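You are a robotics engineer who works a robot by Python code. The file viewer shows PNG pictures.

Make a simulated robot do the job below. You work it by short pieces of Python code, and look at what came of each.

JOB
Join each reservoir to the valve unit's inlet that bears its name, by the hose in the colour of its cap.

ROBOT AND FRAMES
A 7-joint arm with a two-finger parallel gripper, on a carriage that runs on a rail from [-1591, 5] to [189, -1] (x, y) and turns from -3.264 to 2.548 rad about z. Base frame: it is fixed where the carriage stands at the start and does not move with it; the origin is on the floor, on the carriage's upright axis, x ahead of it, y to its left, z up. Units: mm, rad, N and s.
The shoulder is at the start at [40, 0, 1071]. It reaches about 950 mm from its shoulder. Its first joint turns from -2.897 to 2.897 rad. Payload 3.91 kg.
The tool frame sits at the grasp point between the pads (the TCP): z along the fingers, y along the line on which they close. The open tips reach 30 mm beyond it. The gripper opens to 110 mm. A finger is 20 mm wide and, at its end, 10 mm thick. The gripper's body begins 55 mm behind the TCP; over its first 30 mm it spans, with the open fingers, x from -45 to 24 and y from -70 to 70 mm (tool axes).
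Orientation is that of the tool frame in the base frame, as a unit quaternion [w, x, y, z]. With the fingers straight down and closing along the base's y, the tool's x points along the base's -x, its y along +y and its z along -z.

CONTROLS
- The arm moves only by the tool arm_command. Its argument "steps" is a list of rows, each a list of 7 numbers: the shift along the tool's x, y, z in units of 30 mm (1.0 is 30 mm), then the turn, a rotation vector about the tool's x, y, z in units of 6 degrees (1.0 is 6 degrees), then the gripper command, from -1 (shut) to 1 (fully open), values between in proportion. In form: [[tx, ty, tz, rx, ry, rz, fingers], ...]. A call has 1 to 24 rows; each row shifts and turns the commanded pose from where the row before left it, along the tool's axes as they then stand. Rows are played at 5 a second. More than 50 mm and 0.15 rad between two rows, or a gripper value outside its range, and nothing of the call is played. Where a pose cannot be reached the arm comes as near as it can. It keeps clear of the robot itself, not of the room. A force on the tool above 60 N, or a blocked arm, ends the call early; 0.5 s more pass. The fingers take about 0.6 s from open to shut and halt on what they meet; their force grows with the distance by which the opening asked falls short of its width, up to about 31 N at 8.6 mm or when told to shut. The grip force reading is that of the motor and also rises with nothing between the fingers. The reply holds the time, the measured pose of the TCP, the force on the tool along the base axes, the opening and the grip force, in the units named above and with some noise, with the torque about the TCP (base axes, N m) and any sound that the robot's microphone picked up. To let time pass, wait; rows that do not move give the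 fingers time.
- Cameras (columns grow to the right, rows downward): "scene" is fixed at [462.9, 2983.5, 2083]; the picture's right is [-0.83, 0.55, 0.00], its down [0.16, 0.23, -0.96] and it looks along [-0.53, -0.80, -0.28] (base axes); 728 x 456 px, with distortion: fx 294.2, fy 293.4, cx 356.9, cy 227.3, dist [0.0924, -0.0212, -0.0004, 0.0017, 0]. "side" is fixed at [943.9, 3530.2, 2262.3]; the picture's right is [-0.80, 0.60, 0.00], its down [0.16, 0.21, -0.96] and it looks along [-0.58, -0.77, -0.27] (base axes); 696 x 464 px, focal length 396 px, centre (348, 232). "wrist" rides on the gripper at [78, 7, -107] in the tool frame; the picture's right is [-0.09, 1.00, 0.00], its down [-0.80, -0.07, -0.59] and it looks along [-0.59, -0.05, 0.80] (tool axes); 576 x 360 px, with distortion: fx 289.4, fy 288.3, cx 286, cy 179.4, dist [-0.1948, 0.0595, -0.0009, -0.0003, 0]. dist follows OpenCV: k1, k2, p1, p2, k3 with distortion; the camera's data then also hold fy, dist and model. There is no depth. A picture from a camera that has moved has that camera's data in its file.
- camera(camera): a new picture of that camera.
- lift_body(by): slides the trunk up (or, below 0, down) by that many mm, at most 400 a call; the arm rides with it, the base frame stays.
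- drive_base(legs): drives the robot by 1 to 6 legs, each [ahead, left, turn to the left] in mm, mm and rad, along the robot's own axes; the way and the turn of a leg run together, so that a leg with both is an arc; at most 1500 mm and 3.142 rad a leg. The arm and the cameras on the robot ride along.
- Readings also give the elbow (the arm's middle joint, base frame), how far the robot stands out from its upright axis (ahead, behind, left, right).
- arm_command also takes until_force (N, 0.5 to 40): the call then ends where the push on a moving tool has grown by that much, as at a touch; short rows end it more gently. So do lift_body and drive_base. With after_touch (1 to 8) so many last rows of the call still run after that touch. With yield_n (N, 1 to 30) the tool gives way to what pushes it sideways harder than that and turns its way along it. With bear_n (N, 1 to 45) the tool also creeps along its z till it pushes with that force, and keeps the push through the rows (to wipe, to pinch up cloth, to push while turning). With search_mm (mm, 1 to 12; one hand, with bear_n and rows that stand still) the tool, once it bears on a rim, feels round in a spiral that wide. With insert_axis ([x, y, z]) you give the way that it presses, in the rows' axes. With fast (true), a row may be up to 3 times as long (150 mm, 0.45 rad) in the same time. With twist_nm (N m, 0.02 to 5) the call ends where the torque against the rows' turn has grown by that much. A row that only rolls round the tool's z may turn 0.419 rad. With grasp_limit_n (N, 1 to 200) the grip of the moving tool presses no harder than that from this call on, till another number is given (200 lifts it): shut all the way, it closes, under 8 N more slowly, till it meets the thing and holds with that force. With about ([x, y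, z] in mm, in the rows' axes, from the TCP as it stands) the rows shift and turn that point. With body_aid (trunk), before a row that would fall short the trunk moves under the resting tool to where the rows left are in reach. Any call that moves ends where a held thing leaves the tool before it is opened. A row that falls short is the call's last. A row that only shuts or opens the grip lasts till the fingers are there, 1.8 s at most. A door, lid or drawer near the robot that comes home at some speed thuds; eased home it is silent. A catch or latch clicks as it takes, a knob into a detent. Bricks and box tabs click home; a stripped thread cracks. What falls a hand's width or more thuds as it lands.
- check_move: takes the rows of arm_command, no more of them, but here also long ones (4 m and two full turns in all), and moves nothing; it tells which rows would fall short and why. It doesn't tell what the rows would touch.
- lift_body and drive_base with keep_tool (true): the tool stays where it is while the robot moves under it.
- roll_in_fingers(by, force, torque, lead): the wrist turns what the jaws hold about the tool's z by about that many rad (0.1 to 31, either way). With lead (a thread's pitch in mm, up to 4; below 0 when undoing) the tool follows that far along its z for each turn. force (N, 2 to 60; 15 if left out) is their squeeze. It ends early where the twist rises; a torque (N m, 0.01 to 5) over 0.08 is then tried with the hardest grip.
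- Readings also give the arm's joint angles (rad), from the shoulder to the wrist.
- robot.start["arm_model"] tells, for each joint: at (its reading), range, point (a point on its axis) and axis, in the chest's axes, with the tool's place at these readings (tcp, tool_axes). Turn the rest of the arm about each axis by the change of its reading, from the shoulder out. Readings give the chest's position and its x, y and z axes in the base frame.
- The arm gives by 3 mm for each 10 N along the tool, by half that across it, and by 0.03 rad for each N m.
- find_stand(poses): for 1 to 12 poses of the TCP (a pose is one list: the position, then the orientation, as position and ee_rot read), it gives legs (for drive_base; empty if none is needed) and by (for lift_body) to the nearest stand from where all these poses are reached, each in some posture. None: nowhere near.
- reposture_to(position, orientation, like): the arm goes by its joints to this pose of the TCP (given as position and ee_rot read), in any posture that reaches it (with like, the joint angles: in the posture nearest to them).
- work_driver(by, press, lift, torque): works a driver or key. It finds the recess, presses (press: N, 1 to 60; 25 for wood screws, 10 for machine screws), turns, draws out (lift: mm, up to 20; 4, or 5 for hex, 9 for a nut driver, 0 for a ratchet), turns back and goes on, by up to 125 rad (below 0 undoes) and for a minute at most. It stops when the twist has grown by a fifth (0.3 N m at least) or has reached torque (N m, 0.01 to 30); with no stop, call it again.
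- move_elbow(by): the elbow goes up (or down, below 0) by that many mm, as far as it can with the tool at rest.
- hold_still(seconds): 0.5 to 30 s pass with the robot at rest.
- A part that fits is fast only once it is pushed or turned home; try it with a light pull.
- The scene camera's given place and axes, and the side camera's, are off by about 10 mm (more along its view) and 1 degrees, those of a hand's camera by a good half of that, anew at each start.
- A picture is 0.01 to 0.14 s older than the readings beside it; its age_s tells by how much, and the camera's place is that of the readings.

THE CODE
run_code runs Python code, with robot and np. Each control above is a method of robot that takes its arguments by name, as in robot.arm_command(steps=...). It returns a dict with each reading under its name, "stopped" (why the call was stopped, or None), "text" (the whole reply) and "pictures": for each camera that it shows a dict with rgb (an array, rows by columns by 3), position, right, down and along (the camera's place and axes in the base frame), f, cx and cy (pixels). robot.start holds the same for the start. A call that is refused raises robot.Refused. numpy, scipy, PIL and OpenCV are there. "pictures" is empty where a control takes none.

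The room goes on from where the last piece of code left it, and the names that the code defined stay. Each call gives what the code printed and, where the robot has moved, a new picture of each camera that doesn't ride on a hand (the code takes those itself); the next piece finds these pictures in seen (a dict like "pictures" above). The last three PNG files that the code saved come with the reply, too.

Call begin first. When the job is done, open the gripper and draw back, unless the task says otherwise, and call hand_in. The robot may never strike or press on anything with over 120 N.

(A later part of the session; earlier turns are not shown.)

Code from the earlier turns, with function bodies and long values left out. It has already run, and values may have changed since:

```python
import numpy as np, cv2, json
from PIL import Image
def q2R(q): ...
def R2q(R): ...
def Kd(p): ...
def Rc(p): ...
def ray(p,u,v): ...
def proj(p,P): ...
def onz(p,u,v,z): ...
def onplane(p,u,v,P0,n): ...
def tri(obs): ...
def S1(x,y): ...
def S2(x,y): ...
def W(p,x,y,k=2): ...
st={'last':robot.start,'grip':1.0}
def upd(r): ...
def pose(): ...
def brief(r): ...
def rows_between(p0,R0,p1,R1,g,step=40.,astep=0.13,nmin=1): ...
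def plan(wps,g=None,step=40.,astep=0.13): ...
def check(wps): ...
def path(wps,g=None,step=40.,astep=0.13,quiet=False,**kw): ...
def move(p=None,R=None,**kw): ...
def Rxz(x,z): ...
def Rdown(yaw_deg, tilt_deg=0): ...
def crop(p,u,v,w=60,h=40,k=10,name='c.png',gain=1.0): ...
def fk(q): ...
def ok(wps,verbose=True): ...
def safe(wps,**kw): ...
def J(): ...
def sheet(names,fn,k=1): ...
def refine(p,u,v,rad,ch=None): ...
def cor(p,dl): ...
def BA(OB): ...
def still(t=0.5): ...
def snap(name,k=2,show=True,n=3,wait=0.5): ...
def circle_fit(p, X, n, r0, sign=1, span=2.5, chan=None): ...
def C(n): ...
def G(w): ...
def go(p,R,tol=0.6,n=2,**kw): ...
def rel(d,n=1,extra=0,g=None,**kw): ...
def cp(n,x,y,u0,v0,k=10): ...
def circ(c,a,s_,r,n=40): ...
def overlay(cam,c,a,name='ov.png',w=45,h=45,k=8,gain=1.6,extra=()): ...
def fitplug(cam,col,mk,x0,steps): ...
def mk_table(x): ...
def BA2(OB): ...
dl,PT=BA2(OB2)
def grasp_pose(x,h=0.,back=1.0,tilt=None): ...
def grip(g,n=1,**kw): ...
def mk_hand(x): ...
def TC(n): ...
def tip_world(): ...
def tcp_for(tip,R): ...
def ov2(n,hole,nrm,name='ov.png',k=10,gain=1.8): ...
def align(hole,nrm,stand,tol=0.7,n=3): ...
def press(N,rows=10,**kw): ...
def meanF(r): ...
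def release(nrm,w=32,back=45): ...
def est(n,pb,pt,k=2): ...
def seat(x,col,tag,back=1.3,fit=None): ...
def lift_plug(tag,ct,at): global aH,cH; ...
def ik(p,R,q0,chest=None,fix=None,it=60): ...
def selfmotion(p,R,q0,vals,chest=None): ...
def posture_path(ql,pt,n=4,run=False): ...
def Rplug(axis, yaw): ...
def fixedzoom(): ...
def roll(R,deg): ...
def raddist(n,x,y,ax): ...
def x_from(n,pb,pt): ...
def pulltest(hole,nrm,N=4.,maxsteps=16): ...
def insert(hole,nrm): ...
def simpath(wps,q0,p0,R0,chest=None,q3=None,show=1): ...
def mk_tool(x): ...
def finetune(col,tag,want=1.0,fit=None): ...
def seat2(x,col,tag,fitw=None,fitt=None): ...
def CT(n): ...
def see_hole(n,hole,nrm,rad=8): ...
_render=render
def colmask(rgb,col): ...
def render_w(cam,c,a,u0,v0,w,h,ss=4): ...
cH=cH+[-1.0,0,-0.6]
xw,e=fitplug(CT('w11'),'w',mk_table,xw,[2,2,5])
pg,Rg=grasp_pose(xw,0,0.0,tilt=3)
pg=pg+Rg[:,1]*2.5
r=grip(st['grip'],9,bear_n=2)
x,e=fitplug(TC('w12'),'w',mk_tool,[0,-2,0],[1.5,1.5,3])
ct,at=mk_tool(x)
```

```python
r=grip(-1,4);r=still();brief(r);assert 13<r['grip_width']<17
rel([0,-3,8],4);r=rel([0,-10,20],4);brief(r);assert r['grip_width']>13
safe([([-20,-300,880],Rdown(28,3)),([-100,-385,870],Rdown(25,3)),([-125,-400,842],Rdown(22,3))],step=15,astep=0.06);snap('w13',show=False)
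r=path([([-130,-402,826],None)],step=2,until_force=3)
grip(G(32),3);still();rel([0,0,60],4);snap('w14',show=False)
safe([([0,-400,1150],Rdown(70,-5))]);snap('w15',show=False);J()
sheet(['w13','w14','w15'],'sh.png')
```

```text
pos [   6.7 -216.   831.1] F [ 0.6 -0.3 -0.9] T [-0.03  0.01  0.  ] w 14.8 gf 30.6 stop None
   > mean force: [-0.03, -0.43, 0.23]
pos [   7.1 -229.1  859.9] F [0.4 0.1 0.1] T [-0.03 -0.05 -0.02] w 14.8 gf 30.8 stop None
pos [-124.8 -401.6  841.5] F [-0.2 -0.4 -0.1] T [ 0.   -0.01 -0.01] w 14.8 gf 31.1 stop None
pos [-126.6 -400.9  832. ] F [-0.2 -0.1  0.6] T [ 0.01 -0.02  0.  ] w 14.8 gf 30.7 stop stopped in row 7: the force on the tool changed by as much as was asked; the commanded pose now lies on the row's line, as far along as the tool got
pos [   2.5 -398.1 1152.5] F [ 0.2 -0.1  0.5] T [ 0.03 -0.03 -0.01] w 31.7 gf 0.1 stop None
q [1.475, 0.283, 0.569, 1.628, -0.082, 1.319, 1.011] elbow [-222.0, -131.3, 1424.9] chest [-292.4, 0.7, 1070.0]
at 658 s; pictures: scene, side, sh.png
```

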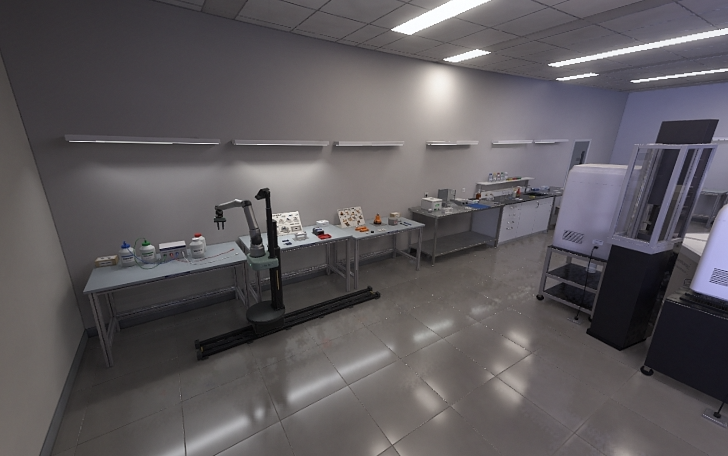

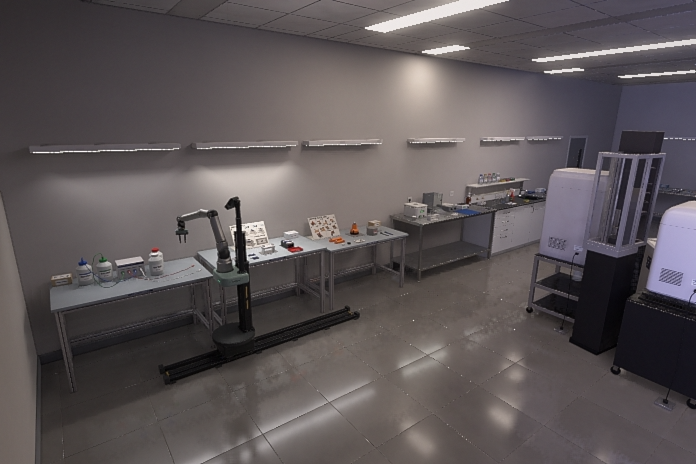

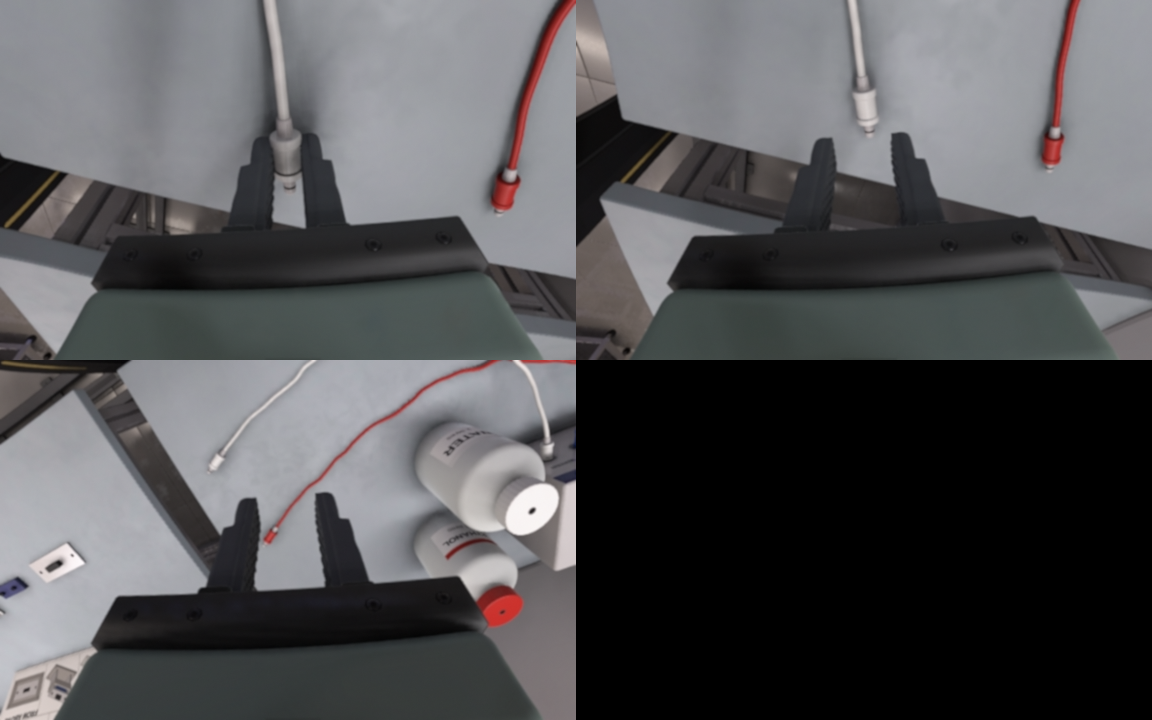

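```python
render=_render
A,B=est('w15',(277,168),(266,184),k=1);d=B-A;xr=np.r_[(A+d*20/46)[:2],np.degrees(np.arctan2(d[1],d[0]))];print(xr)
xr,e=fitplug(C('w15'),'r',mk_table,xr,[3,3,8]);print(xr,e)
cR=PT['cR']+[0,1.5,3]
Rr=Rdown(-48,-80)
def redway(Rr): return [([-60,-520,950],Rdown(35,5)),([100,-430,1130],Rdown(10,-15)),([270,-450,1220],Rdown(-10,-35)),([290,-610,1200],Rdown(-25,-50)),([225,-680,1130],Rdown(-42,-75)),(tcp_for(cR+[0,0,40],Rr),Rr),(tcp_for(cR+[0,0,-14],Rr),Rr)]
for cx in (-120,40):
  for q3 in (-0.3,0.3):
    pg,Rg=grasp_pose(xr,0);q0,e=ik(pg,Rg,[1.7,0.8,q3,1.6,-0.3,0.6,0.8],chest=[cx,0,1070],fix=2);print(cx,q3,q0.round(2))
    simpath(redway(Rr),q0,pg,Rg,chest=[cx,0,1070],q3=q3)
```

```text
[-107.234 -569.139 -146.556]
[-111.637 -569.045 -146.65 ] 0.056494177835597334
-120 -0.3 [ 1.35  0.84 -0.3   1.69  0.14  0.54  0.9 ]
[ -60. -520.  950.] [ 1.27  0.55 -0.3   1.81  0.12  0.76  0.92] 0.0 ok [ -23. -223. 1374.]
[ 100. -430. 1130.] [ 1.03  0.21 -0.3   1.78  0.35  1.17  1.51] 0.0 ok [ -31. -102. 1435.]
[ 270. -450. 1220.] [ 0.83  0.26 -0.3   1.54  0.65  1.05  1.97] 0.0 ok [   0. -104. 1428.]
[ 290. -610. 1200.] [ 0.99  0.56 -0.3   1.25  1.    0.88  1.91] 0.0 ok [  39. -201. 1372.]
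[ 225. -680. 1130.] [ 1.08  0.64 -0.3   1.55  2.08  0.72  0.97] 0.0 ok [  30. -231. 1353.]
[ 184. -706. 1085.] [ 1.13  0.73 -0.3   1.59  2.35  0.82  0.73] 0.0 ok [  29. -260. 1328.]
[ 184. -706. 1031.] [ 1.13  0.83 -0.3   1.6   2.44  0.89  0.64] 0.0 ok [  38. -280. 1301.]
-120 0.3 [ 1.78  0.84  0.3   1.69 -0.65  0.63  1.5 ]
[ -60. -520.  950.] [ 1.73  0.55  0.3   1.81 -0.33  0.79  1.28] 0.0 ok [-106. -229. 1374.]
[ 100. -430. 1130.] [1.55 0.21 0.3  1.78 0.22 1.14 1.62] 0.0 ok [ -66. -113. 1435.]
[ 270. -450. 1220.] [1.31 0.26 0.3  1.54 0.46 0.98 2.09] 0.0 ok [ -36. -124. 1428.]
[ 290. -610. 1200.] [1.36 0.56 0.3  1.25 0.58 0.74 2.11] 0.0 ok [ -20. -225. 1372.]
[ 225. -680. 1130.] [1.5  0.64 0.3  1.55 2.   0.49 0.76] 0.0 ok [ -50. -255. 1353.]
[ 184. -706. 1085.] [1.55 0.73 0.3  1.59 2.32 0.6  0.42] 0.0 ok [ -63. -281. 1328.]
[ 184. -706. 1031.] [1.55 0.83 0.3  1.6  2.38 0.67 0.31] 0.0 ok [ -63. -303. 1301.]
40 -0.3 [ 1.64  0.88 -0.3   1.6   0.21  0.56  0.56]
[ -60. -520.  950.] [ 1.59  0.58 -0.3   1.75  0.16  0.77  0.59] 0.0 ok [  65. -239. 1367.]
[ 100. -430. 1130.] [ 1.38  0.16 -0.3   1.83  0.32  1.24  1.18] 0.0 ok [  88.  -97. 1439.]
[ 270. -450. 1220.] [ 1.13  0.11 -0.3   1.72  0.67  1.18  1.68] 0.0 ok [ 104.  -75. 1444.]
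[ 290. -610. 1200.] [ 1.24  0.44 -0.3   1.44  1.05  1.04  1.64] 0.0 ok [ 134. -188. 1398.]
[ 225. -680. 1130.] [ 1.36  0.59 -0.3   1.65  1.9   0.96  0.98] 0.0 ok [ 120. -238. 1366.]
[ 184. -706. 1085.] [ 1.41  0.7  -0.3   1.65  2.12  1.02  0.8 ] 0.0 ok [ 112. -272. 1336.]
[ 184. -706. 1031.] [ 1.41  0.8  -0.3   1.66  2.19  1.08  0.71] 0.0 ok [ 116. -295. 1309.]
40 0.3 [ 2.06  0.88  0.3   1.6  -0.6   0.63  1.16]
[ -60. -520.  950.] [ 2.04  0.58  0.3   1.75 -0.32  0.79  0.96] 0.0 ok [ -18. -219. 1367.]
[ 100. -430. 1130.] [1.91 0.16 0.3  1.83 0.22 1.22 1.27] 0.0 ok [  58.  -95. 1439.]
[ 270. -450. 1220.] [1.67 0.11 0.3  1.72 0.59 1.14 1.73] 0.0 ok [  83.  -79. 1444.]
[ 290. -610. 1200.] [1.66 0.44 0.3  1.44 0.76 0.89 1.78] 0.0 ok [  74. -195. 1398.]
[ 225. -680. 1130.] [1.79 0.59 0.3  1.65 1.73 0.71 0.9 ] 0.0 ok [  38. -238. 1366.]
[ 184. -706. 1085.] [1.84 0.7  0.3  1.65 1.96 0.77 0.64] 0.0 ok [  18. -267. 1336.]
[ 184. -706. 1031.] [1.84 0.8  0.3  1.66 2.03 0.81 0.51] 0.0 ok [  12. -290. 1309.]
at 658 s; pictures: none, as the robot has not moved
```

```python
r=upd(robot.drive_base(legs=[[290,0,0]]));brief(r);J()
pg,Rg=grasp_pose(xr,55)
safe([([0,-470,1130],Rdown(45,5)),([-90,-550,1000],Rg),(pg,Rg)]);snap('r10',show=False)
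xr,e=fitplug(CT('r10'),'r',mk_table,xr,[3,3,8]);print(xr,e)
ct,at=seat2(xr,'r','r11');J()
```

```text
pos [ 287.1 -399.5 1151.9] F [-0.5  0.   0.7] T [-0.01  0.02  0.01] w 31.7 gf 0.1 stop None
q [1.475, 0.283, 0.569, 1.628, -0.082, 1.319, 1.011] elbow [63.1, -134.3, 1425.9] chest [-9.1, 0.2, 1068.6]
pos [-109.2 -563.9  886.5] F [ 0.4 -0.5 -0.4] T [0.01 0.01 0.  ] w 31.7 gf 0.0 stop None
[-111.46  -569.881 -146.971] 0.030151102760212944
hover fit [-113.778 -571.065 -146.769] 0.044
pos [-108.7 -568.7  830.1] F [-0.6  0.4  2.8] T [ 0.04 -0.01  0.02] w 31.7 gf 0.3 stop None
   > mean force: [-0.05, 0.26, 1.55]
in tool [-1.169  0.057 -0.052] [ 1.151 -0.041 22.433] [-0.985  0.001  0.175] 0.05 F [0.11 0.41 2.7 ]
in tool [-0.127 -0.137 -0.016] [ 0.125  0.152 22.616] [-0.985 -0.     0.175] 0.052 F [0.17 0.25 2.28]
in tool [-0.773  0.965 -0.135] [ 0.762 -0.949 22.5  ] [-0.985  0.002  0.175] 0.053 F [-0.01  0.44  4.1 ]
in tool [ 0.272  0.505 -0.251] [-0.268 -0.489 22.685] [-0.985  0.004  0.175] 0.051 F [-0.13  0.46  2.96]
q [1.808, 0.843, 0.079, 1.642, -0.346, 0.562, 1.073] elbow [-45.2, -299.7, 1294.3] chest [-8.6, 0.4, 1068.9]
at 680 s; pictures: scene, side, ov.png
```

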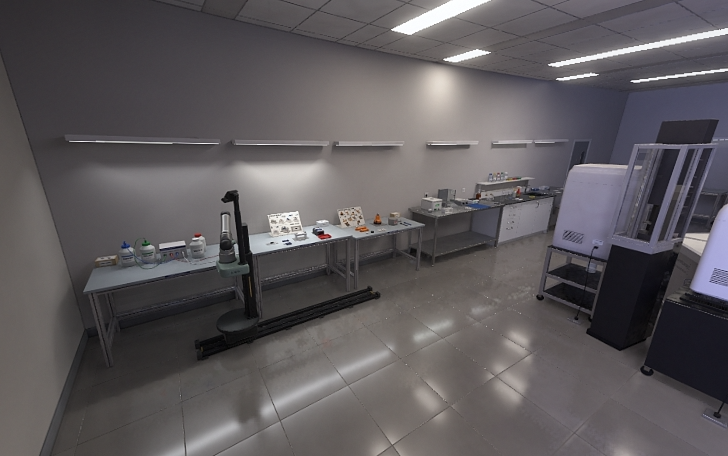

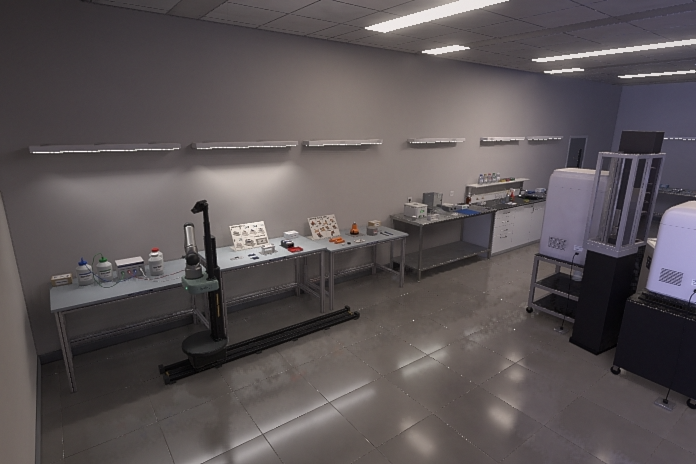

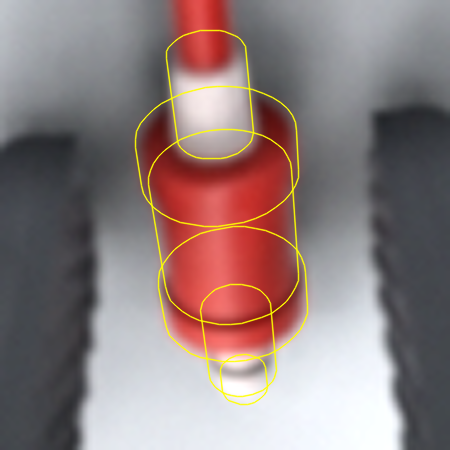

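```python
lift_plug('r11',ct,at)
cH=cH+[-0.7,0,-0.5]
Rr=Rplug(None,-48)
W_=redway(Rr)
r=safe(W_[:2],step=18,astep=0.07,until_force=6);snap('r12',show=False)
r=safe(W_[2:3],step=18,astep=0.07,until_force=6);snap('r13',show=False);J()
sheet(['r12','r13'],'sh.png')
def fixedzoom():
    a_=robot.camera(camera='scene')['pictures']['scene']['rgb'];b_=robot.camera(camera='side')['pictures']['side']['rgb']
    Image.fromarray(np.hstack([cv2.resize(a_[200:280,140:250],None,fx=6,fy=6,interpolation=cv2.INTER_CUBIC),cv2.resize(b_[215:295,100:210],None,fx=6,fy=6,interpolation=cv2.INTER_CUBIC)])).save('s1.png')
fixedzoom()
```

```text
pos [-108.3 -567.8  832. ] F [-0.1  0.1  4.8] T [ 0.03 -0.01  0.01] w 15.2 gf 30.7 stop None
   > mean force: [-0.38, 0.43, 4.84]
pos [-108.8 -566.   864. ] F [ 0.4 -0.5 -0.8] T [-0.02  0.04  0.  ] w 15.1 gf 31.4 stop None
   > mean force: [0.22, 0.03, -0.11]
crop origin 249 126
pos [  99.5 -434.3 1131.7] F [0.4 0.2 0. ] T [-0.02  0.02  0.  ] w 15.1 gf 30.3 stop None
pos [ 272.  -448.8 1218.6] F [ 0.6 -1.   0.8] T [0.   0.04 0.01] w 15.1 gf 30.9 stop None
q [1.581, 0.141, 0.347, 1.691, 0.552, 1.08, 1.841] elbow [42.7, -87.4, 1440.7] chest [-8.0, -0.3, 1070.2]
at 709 s; pictures: scene, side, ov.png, sh.png, s1.png
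```

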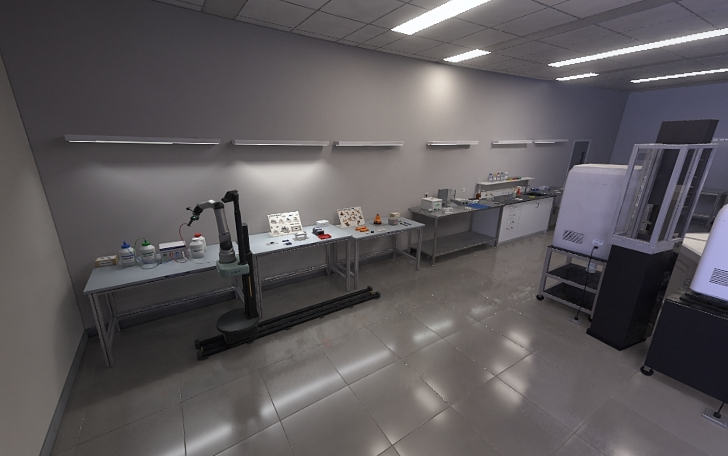

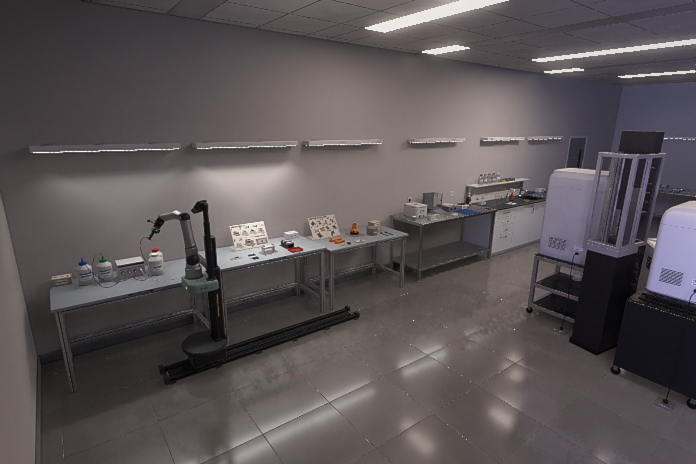

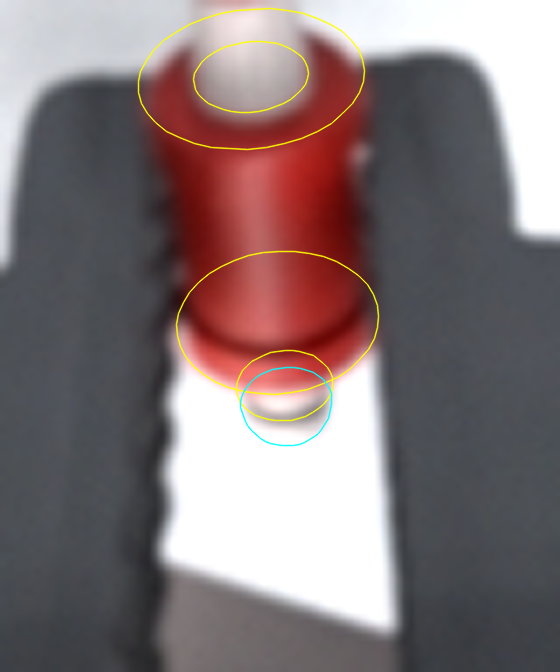

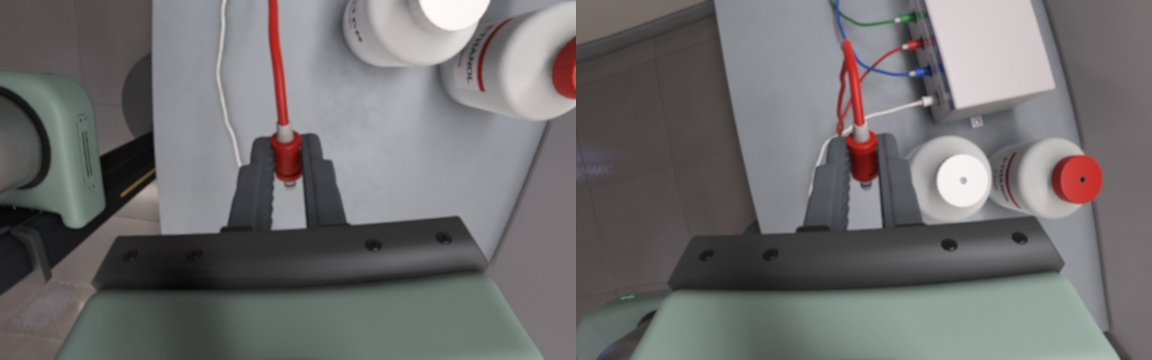

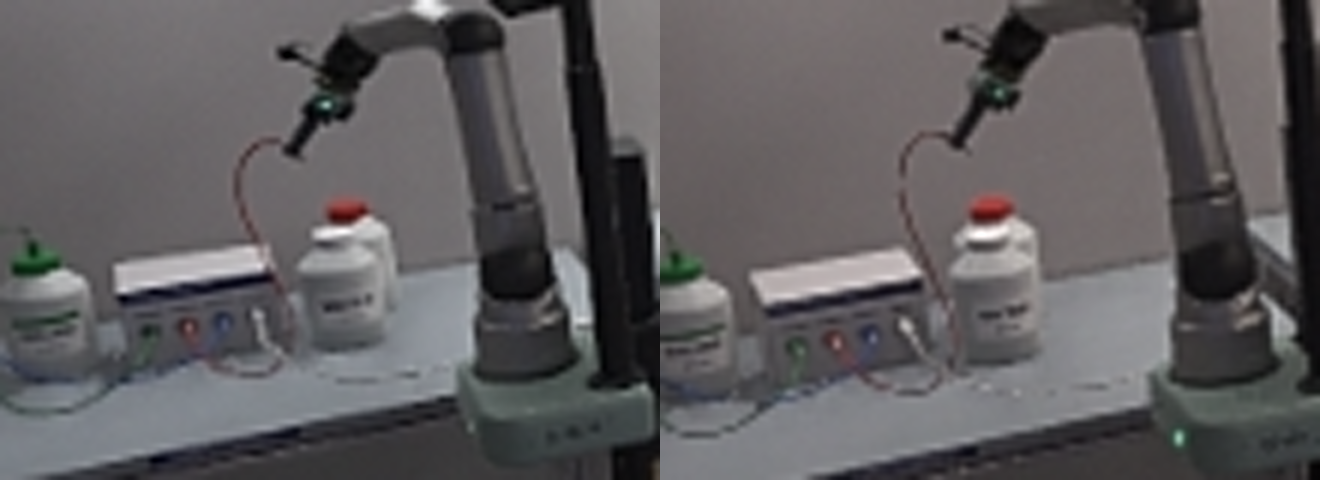

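```python
r=safe([([300,-590,1190],Rdown(-25,-50))],step=15,astep=0.06,until_force=4);snap('r14',show=False);brief(st['last'])
r=safe([([235,-670,1130],Rdown(-42,-75))],step=15,astep=0.06,until_force=4);snap('r15',show=False);brief(st['last']);J()
sheet(['r14','r15'],'sh.png');fixedzoom()
```

```text
pos [ 299.2 -591.2 1189.6] F [ 0.  -0.3 -0.7] T [0.03 0.02 0.01] w 15.1 gf 31.3 stop None
pos [ 299.4 -591.5 1189.4] F [ 0.3 -0.1  0.1] T [0.02 0.04 0.01] w 15.1 gf 31.1 stop None
   > mean force: [0.0, 0.17, -0.03]
pos [ 236.8 -667.  1129.9] F [ 0.1  0.2 -0.4] T [0.05 0.04 0.01] w 15.1 gf 30.8 stop None
pos [ 236.5 -667.  1129.9] F [-0.1  0.4 -0.8] T [0.   0.02 0.02] w 15.1 gf 31.3 stop None
   > mean force: [-0.09, -0.09, -0.33]
q [2.103, 0.766, 0.965, 1.682, 1.719, 0.295, 0.649] elbow [-85.5, -255.7, 1332.5] chest [-9.4, -0.4, 1069.0]
at 721 s; pictures: scene, side, sh.png, s1.png
```

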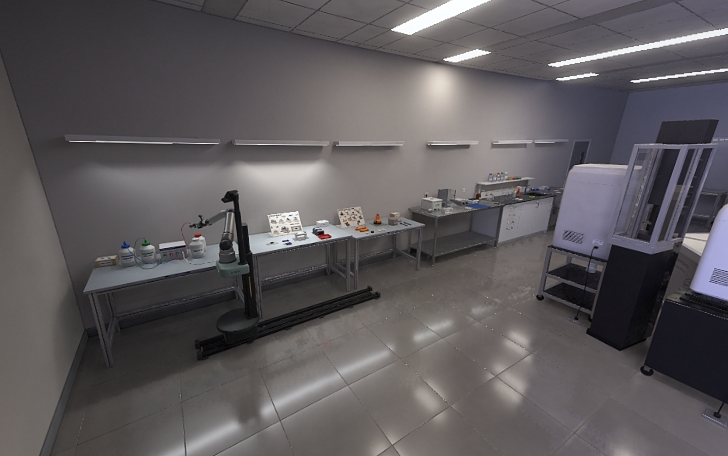

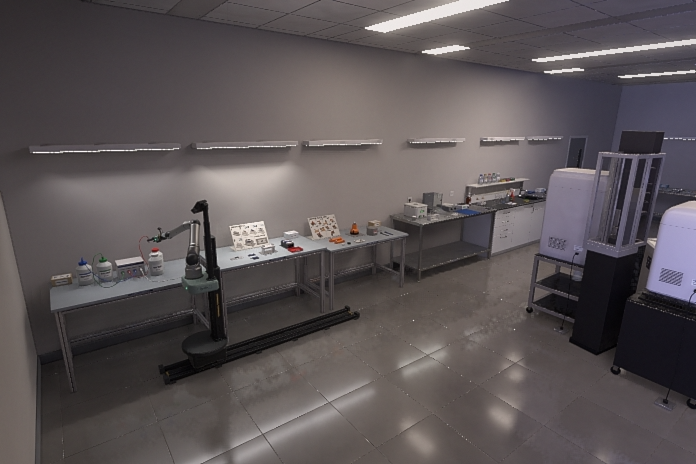

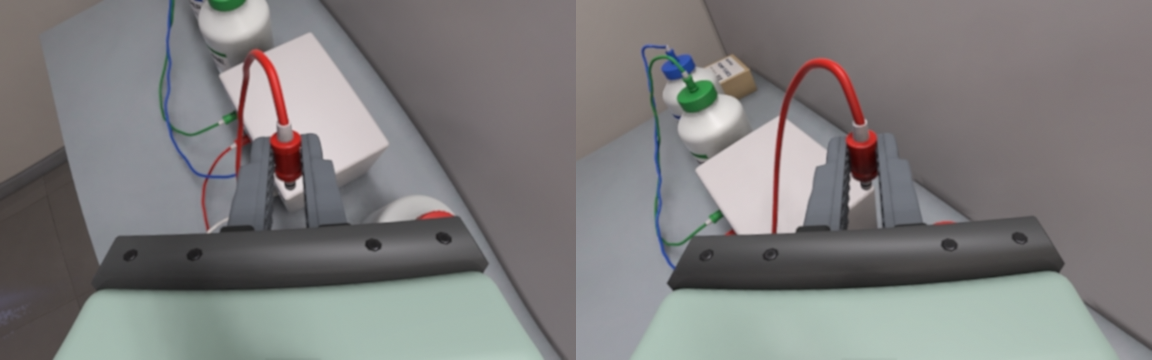

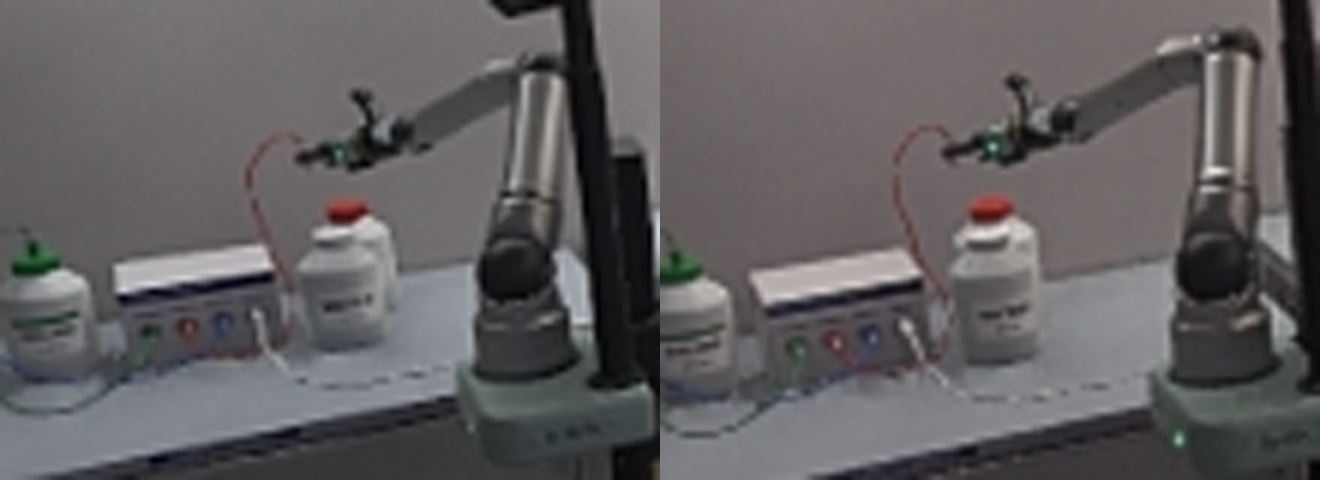

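```python
r=safe([(tcp_for(cR+[0,0,45],Rr),Rr)],step=12,astep=.06,until_force=4);J()
go(tcp_for(cR+[0,0,13],Rr),Rr,step=8,until_force=4,n=1);brief(still())
snap('r16');print('tip-hole',tip_world()-cR);ov2('r16',cR,[0,0,1],k=7,gain=1.3)
```

```text
pos [ 183.2 -705.1 1089.4] F [-0.2  0.5  0.1] T [0.01 0.01 0.02] w 15.1 gf 31.2 stop None
q [2.098, 0.859, 0.85, 1.646, 1.99, 0.435, 0.344] elbow [-101.9, -278.2, 1301.1] chest [-9.3, -0.4, 1069.0]
pos [ 181.6 -705.6 1056. ] F [0.4 0.1 0.3] T [0.   0.05 0.02] w 15.1 gf 31.1 stop None
   > mean force: [-0.33, -0.28, -0.41]
tip-hole [-1.997 -0.788 11.564]
crop origin 249 128
at 729 s; pictures: scene, side, r16.png, ov.png
```

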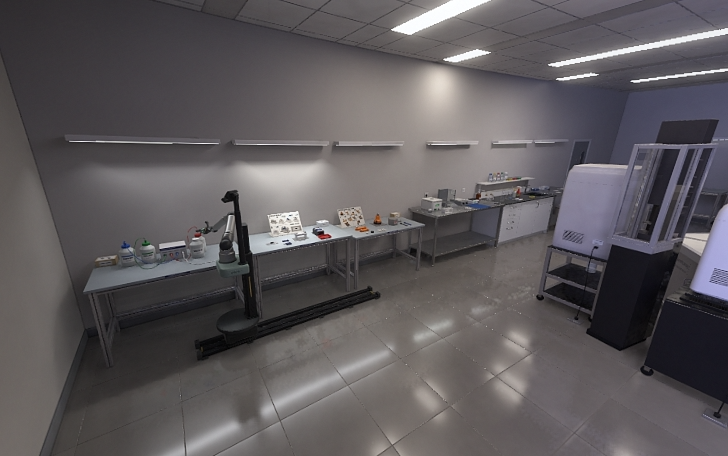

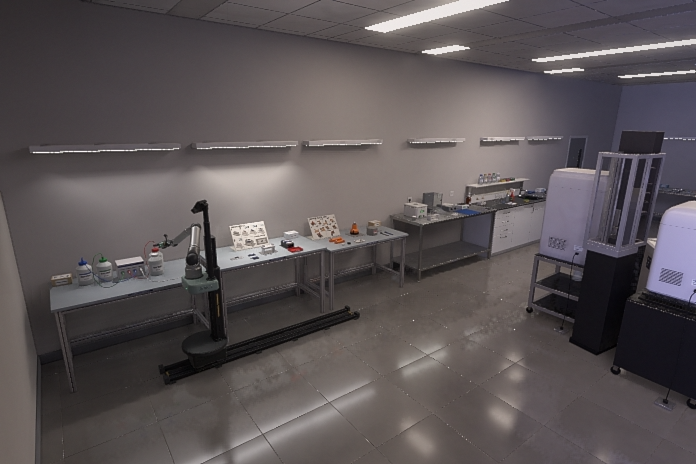

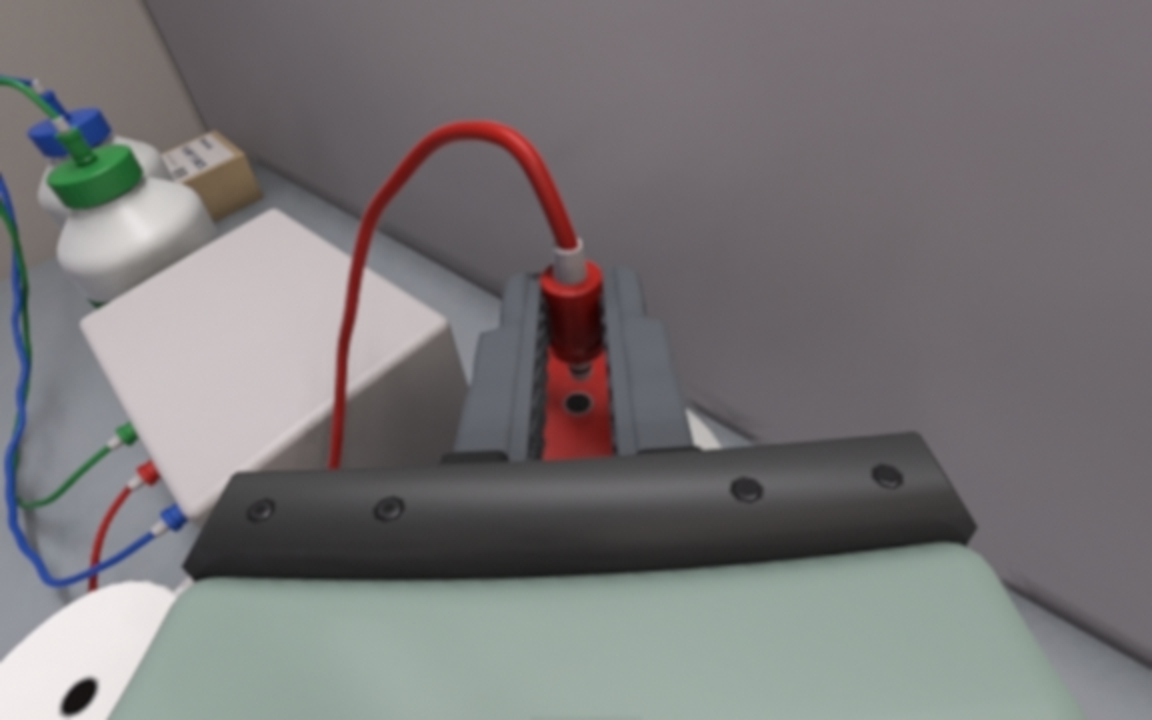

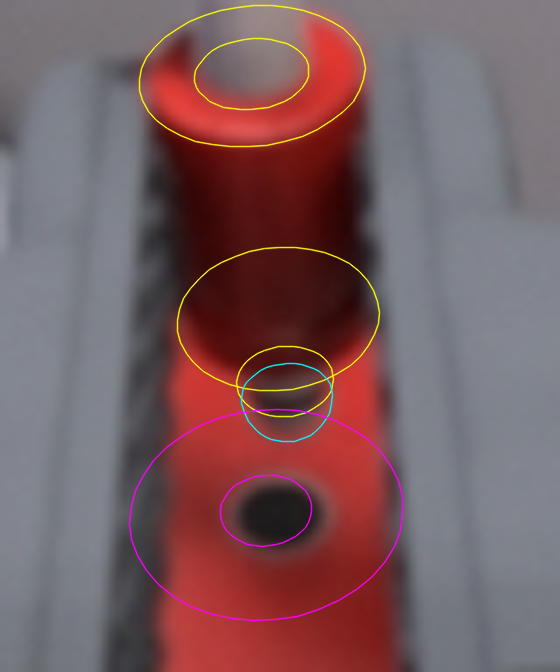

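```python
cH=cH+[0.3,0,0.3]
hR=see_hole('r16',cR,[0,0,1])
okR=insert(hR,[0,0,1]) and pulltest(hR,[0,0,1],N=3.5);print(okR)
snap('r17',show=False);ov2('r17',hR,[0,0,1],k=5,gain=1.3)
if okR:
    release([0,0,1],w=30,back=70);snap('r18')
```

```text
px 288.5 201.1 hole seen - expected [-1.151  0.835  0.   ]
tip-hole [-0.019  0.336  6.197]
pos [ 182.3 -702.5 1043.2] F [ 0.3 -0.4 -0.4] T [ 0.01  0.04 -0.01] w 15.1 gf 30.6 stop stopped in row 10: the force on the tool changed by as much as was asked; the commanded pose now lies on the row's line, as far along as the tool got
touch: tip-hole [ 0.081  1.136 -1.003]
pos [ 182.2 -704.2 1028.3] F [-1.3  1.6  2.7] T [ 0.04  0.02 -0.01] w 15.1 gf 31.2 stop stopped in row 10: it sank and bears again, or is held from two sides; the commanded pose is now the measured one
   > mean force: [0.02, -0.11, 6.33]
   > heard: snap
   > stopped in row 10: it sank and bears again, or is held from two sides; the commanded pose is now the measured one
search: tip-hole [  0.978  -1.606 -14.745]
pos [ 182. -704. 1028.] F [-1.8  2.4 15.1] T [-0.1  -0.05  0.  ] w 15.1 gf 31.0 stop None
   > mean force: [-2.21, 1.88, 13.3]
press: tip-hole [  1.078  -1.72  -14.692]
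pull (force, depth): [(14.1, -14.7), (10.6, -14.7), (8.0, -14.8), (6.5, -14.8), (5.2, -14.7), (0.4, -14.8), (-3.9, -14.7)]
True
crop origin 249 127
pos [ 182.3 -704.5 1028.4] F [ 0.3 -0.1  0.4] T [ 0.02 -0.04  0.  ] w 30.0 gf 0.0 stop None
   > mean force: [0.31, 0.22, 0.55]
pos [ 136.  -652.4 1043.3] F [-0.1  0.  -1. ] T [-0.02 -0.01  0.01] w 30.0 gf 0.1 stop None
at 755 s; pictures: scene, side, ov.png, r18.png
```

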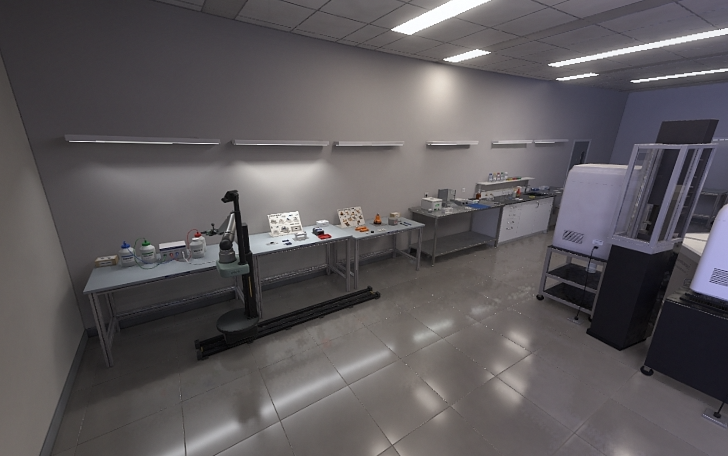

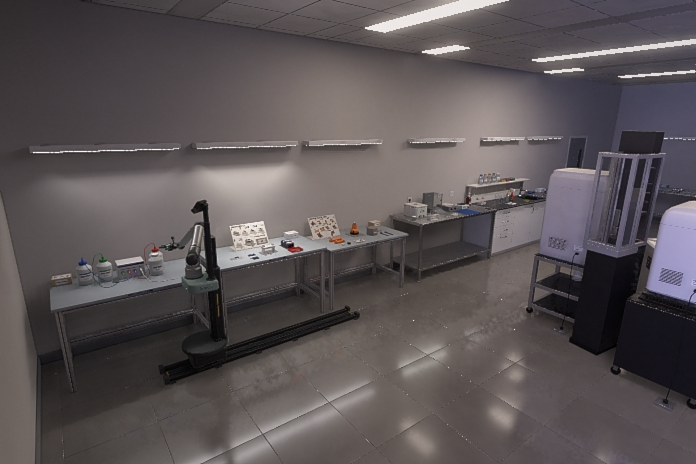

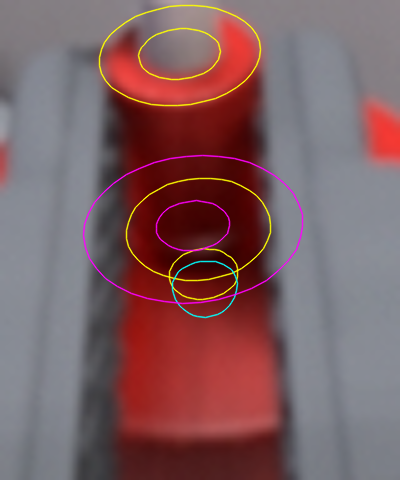

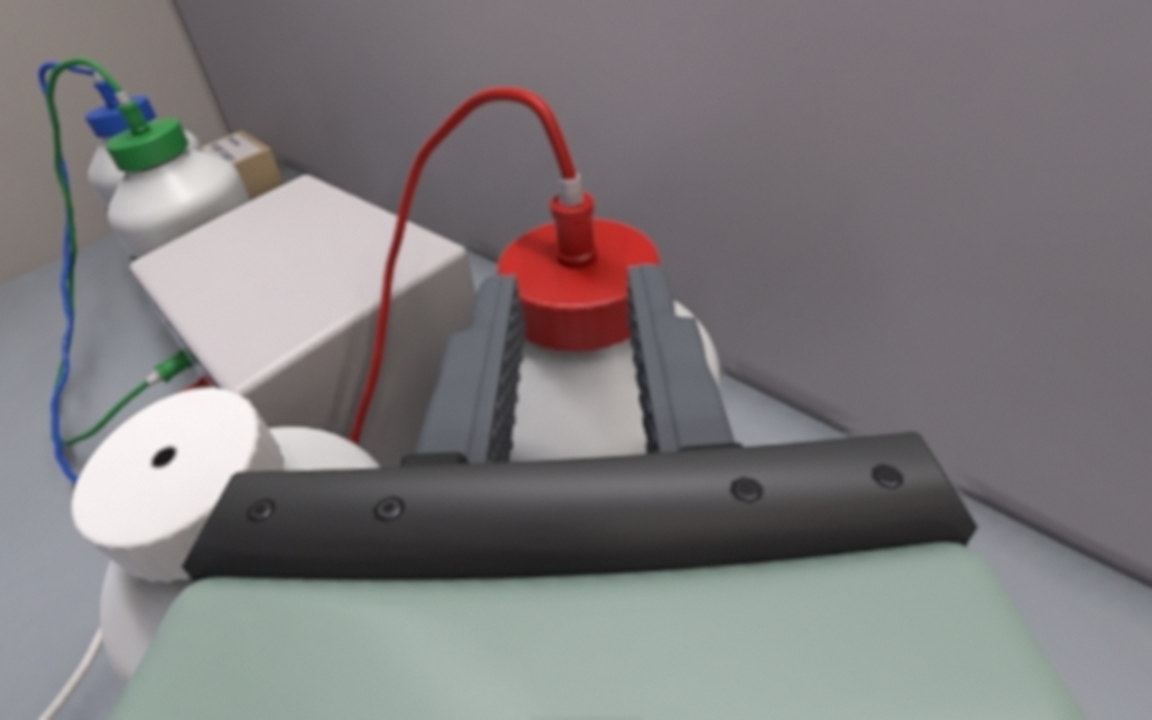

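```python
render=render_w
xw=np.array([-128.,-401,202])
pg,Rg=grasp_pose(xw,55)
safe([([60,-570,1100],Rdown(-40,-60)),([-60,-450,1080],Rdown(0,-15)),([-115,-400,980],Rg),(pg,Rg)],g=G(32));J();snap('w16')
xw,e=fitplug(CT('w16'),'w',mk_table,xw,[3,3,8]);print(xw,e);overlay(CT('w16'),*mk_table(xw),k=4,gain=1.0);
```

```text
pos [-123.  -399.9  888. ] F [-0.3 -0.2  0.2] T [ 0.    0.04 -0.01] w 32.3 gf 0.0 stop None
q [2.016, 0.475, 0.18, 2.192, -0.553, 0.424, 1.386] elbow [-54.8, -188.5, 1391.6] chest [-8.1, -0.3, 1071.2]
[-127.696 -400.796  205.083] 0.019896016649855786
at 760 s; pictures: scene, side, w16.png, ov.png
```

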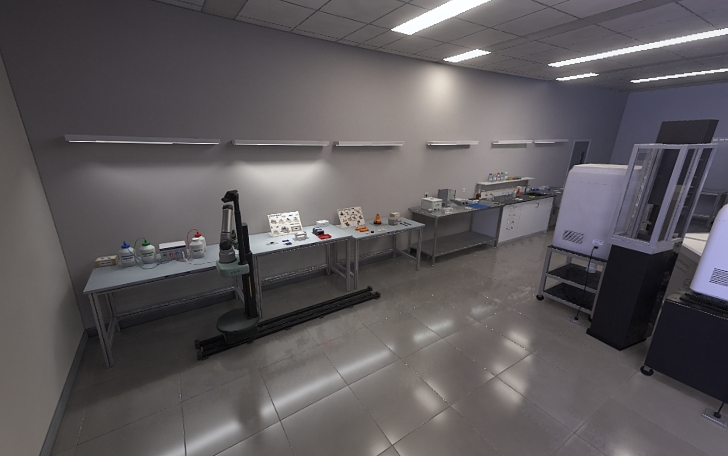

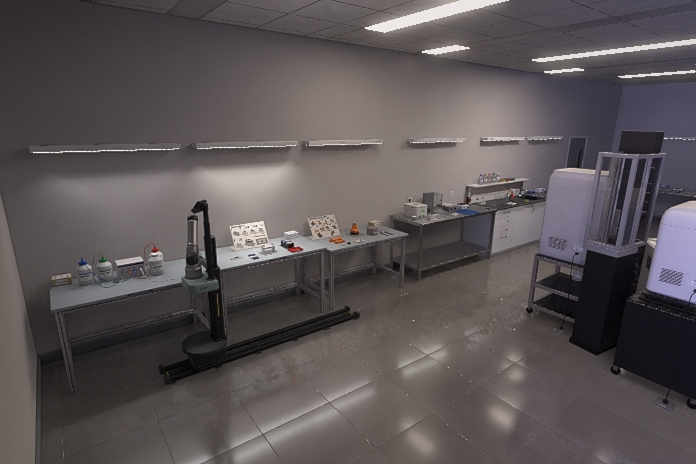

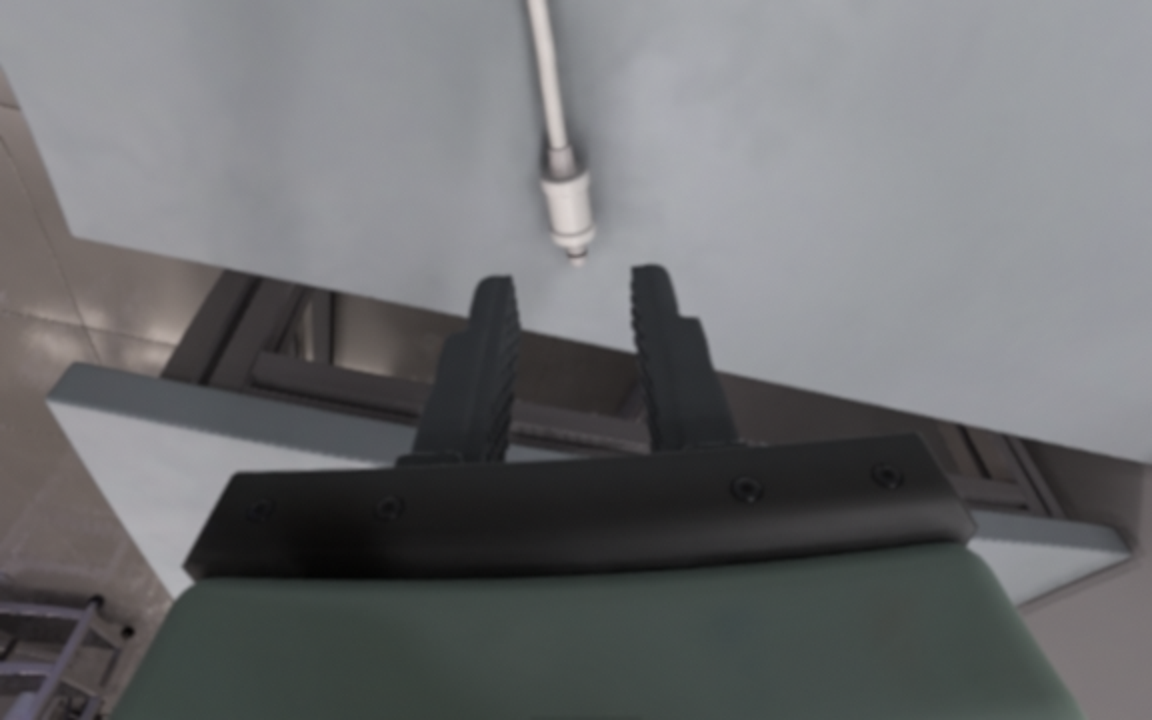

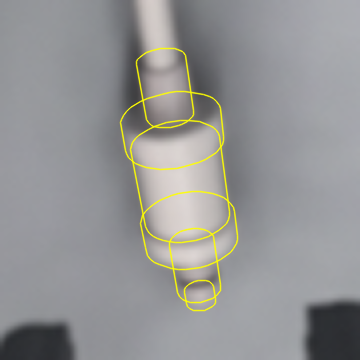

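```python
ct,at=seat2(xw,'w','w17')
lift_plug('w17',ct,at)
cH=cH+[-0.8,0,-0.6]
cW=PT['cW']+[0,1.0,2.7]
Rw=Rplug(None,-35)
wps=[([-70,-380,960],Rdown(20,5)),([70,-390,1130],Rdown(18,-15)),([160,-420,1190],Rdown(15,-35)),([205,-500,1160],Rdown(-10,-60)),(tcp_for(cW+[0,0,60],Rw),Rw),(tcp_for(cW+[0,0,-14],Rw),Rw)]
simpath(wps,st['last']['joint angles'],*pose(),q3=0.4)
r=safe(wps[:3],step=18,astep=0.07,until_force=6);snap('w18',show=False);J()
r=safe(wps[3:4],step=15,astep=0.06,until_force=5);snap('w19',show=False);J()
sheet(['w18','w19'],'sh.png');fixedzoom()
```

```text
hover fit [-127.667 -401.366  205.001] 0.04
pos [-122.1 -398.   832.1] F [-0.6  0.4  2.2] T [-0.02  0.01 -0.01] w 32.2 gf 0.1 stop None
   > mean force: [0.03, 0.15, 1.33]
in tool [-0.182 -0.595  0.179] [ 0.179  0.608 22.614] [-0.984 -0.003  0.176] 0.048 F [ 0.51 -0.36  2.56]
in tool [-0.049 -0.749 -0.025] [ 0.049  0.762 22.637] [-0.984  0.     0.176] 0.05 F [-0.16  0.6   2.87]
in tool [0.586 0.124 0.158] [-0.577 -0.111 22.748] [-0.984 -0.003  0.176] 0.046 F [ 0.43 -0.13  2.65]
pos [-123.  -398.4  832.1] F [-0.1  0.4  3.5] T [0.   0.01 0.02] w 14.8 gf 30.6 stop None
   > mean force: [0.12, 0.45, 3.12]
pos [-120.8 -398.6  863.7] F [ 0.3  0.4 -1.1] T [ 0.   -0.01 -0.01] w 14.8 gf 30.6 stop None
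   > mean force: [0.32, 0.06, -0.22]
crop origin 249 127
[ -70. -380.  960.] [ 2.15  0.28  0.4   2.23 -0.31  0.64  1.27] 0.0 ok [ -32. -123. 1425.]
[  70. -390. 1130.] [1.98 0.08 0.4  1.93 0.23 1.23 1.16] 0.0 ok [  19.  -64. 1445.]
[ 160. -420. 1190.] [1.89 0.17 0.4  1.74 0.54 1.4  1.25] 0.0 ok [  14.  -99. 1437.]
[ 205. -500. 1160.] [1.91 0.31 0.4  1.84 1.09 1.07 1.18] 0.0 ok [  -4. -145. 1420.]
[ 230. -553. 1105.] [1.83 0.44 0.4  2.07 2.   0.89 0.51] 0.0 ok [  -5. -191. 1397.]
[ 230. -553. 1031.] [1.83 0.61 0.4  2.09 2.08 0.94 0.3 ] 0.0 ok [ -18. -241. 1360.]
pos [ 153.9 -421.1 1190.5] F [-0.1 -0.4  0.4] T [0.03 0.04 0.  ] w 14.8 gf 30.8 stop None
q [2.068, 0.194, 0.611, 1.735, 0.508, 1.389, 1.278] elbow [-0.9, -104.3, 1433.6] chest [-8.7, 0.4, 1069.3]
pos [ 208.4 -502.4 1160.9] F [-0.6  0.6  0.8] T [0.01 0.07 0.01] w 14.8 gf 30.9 stop None
q [2.101, 0.354, 0.672, 1.843, 1.005, 0.988, 1.239] elbow [-33.2, -150.1, 1414.8] chest [-8.7, 0.4, 1068.8]
at 801 s; pictures: scene, side, ov.png, sh.png, s1.png
```

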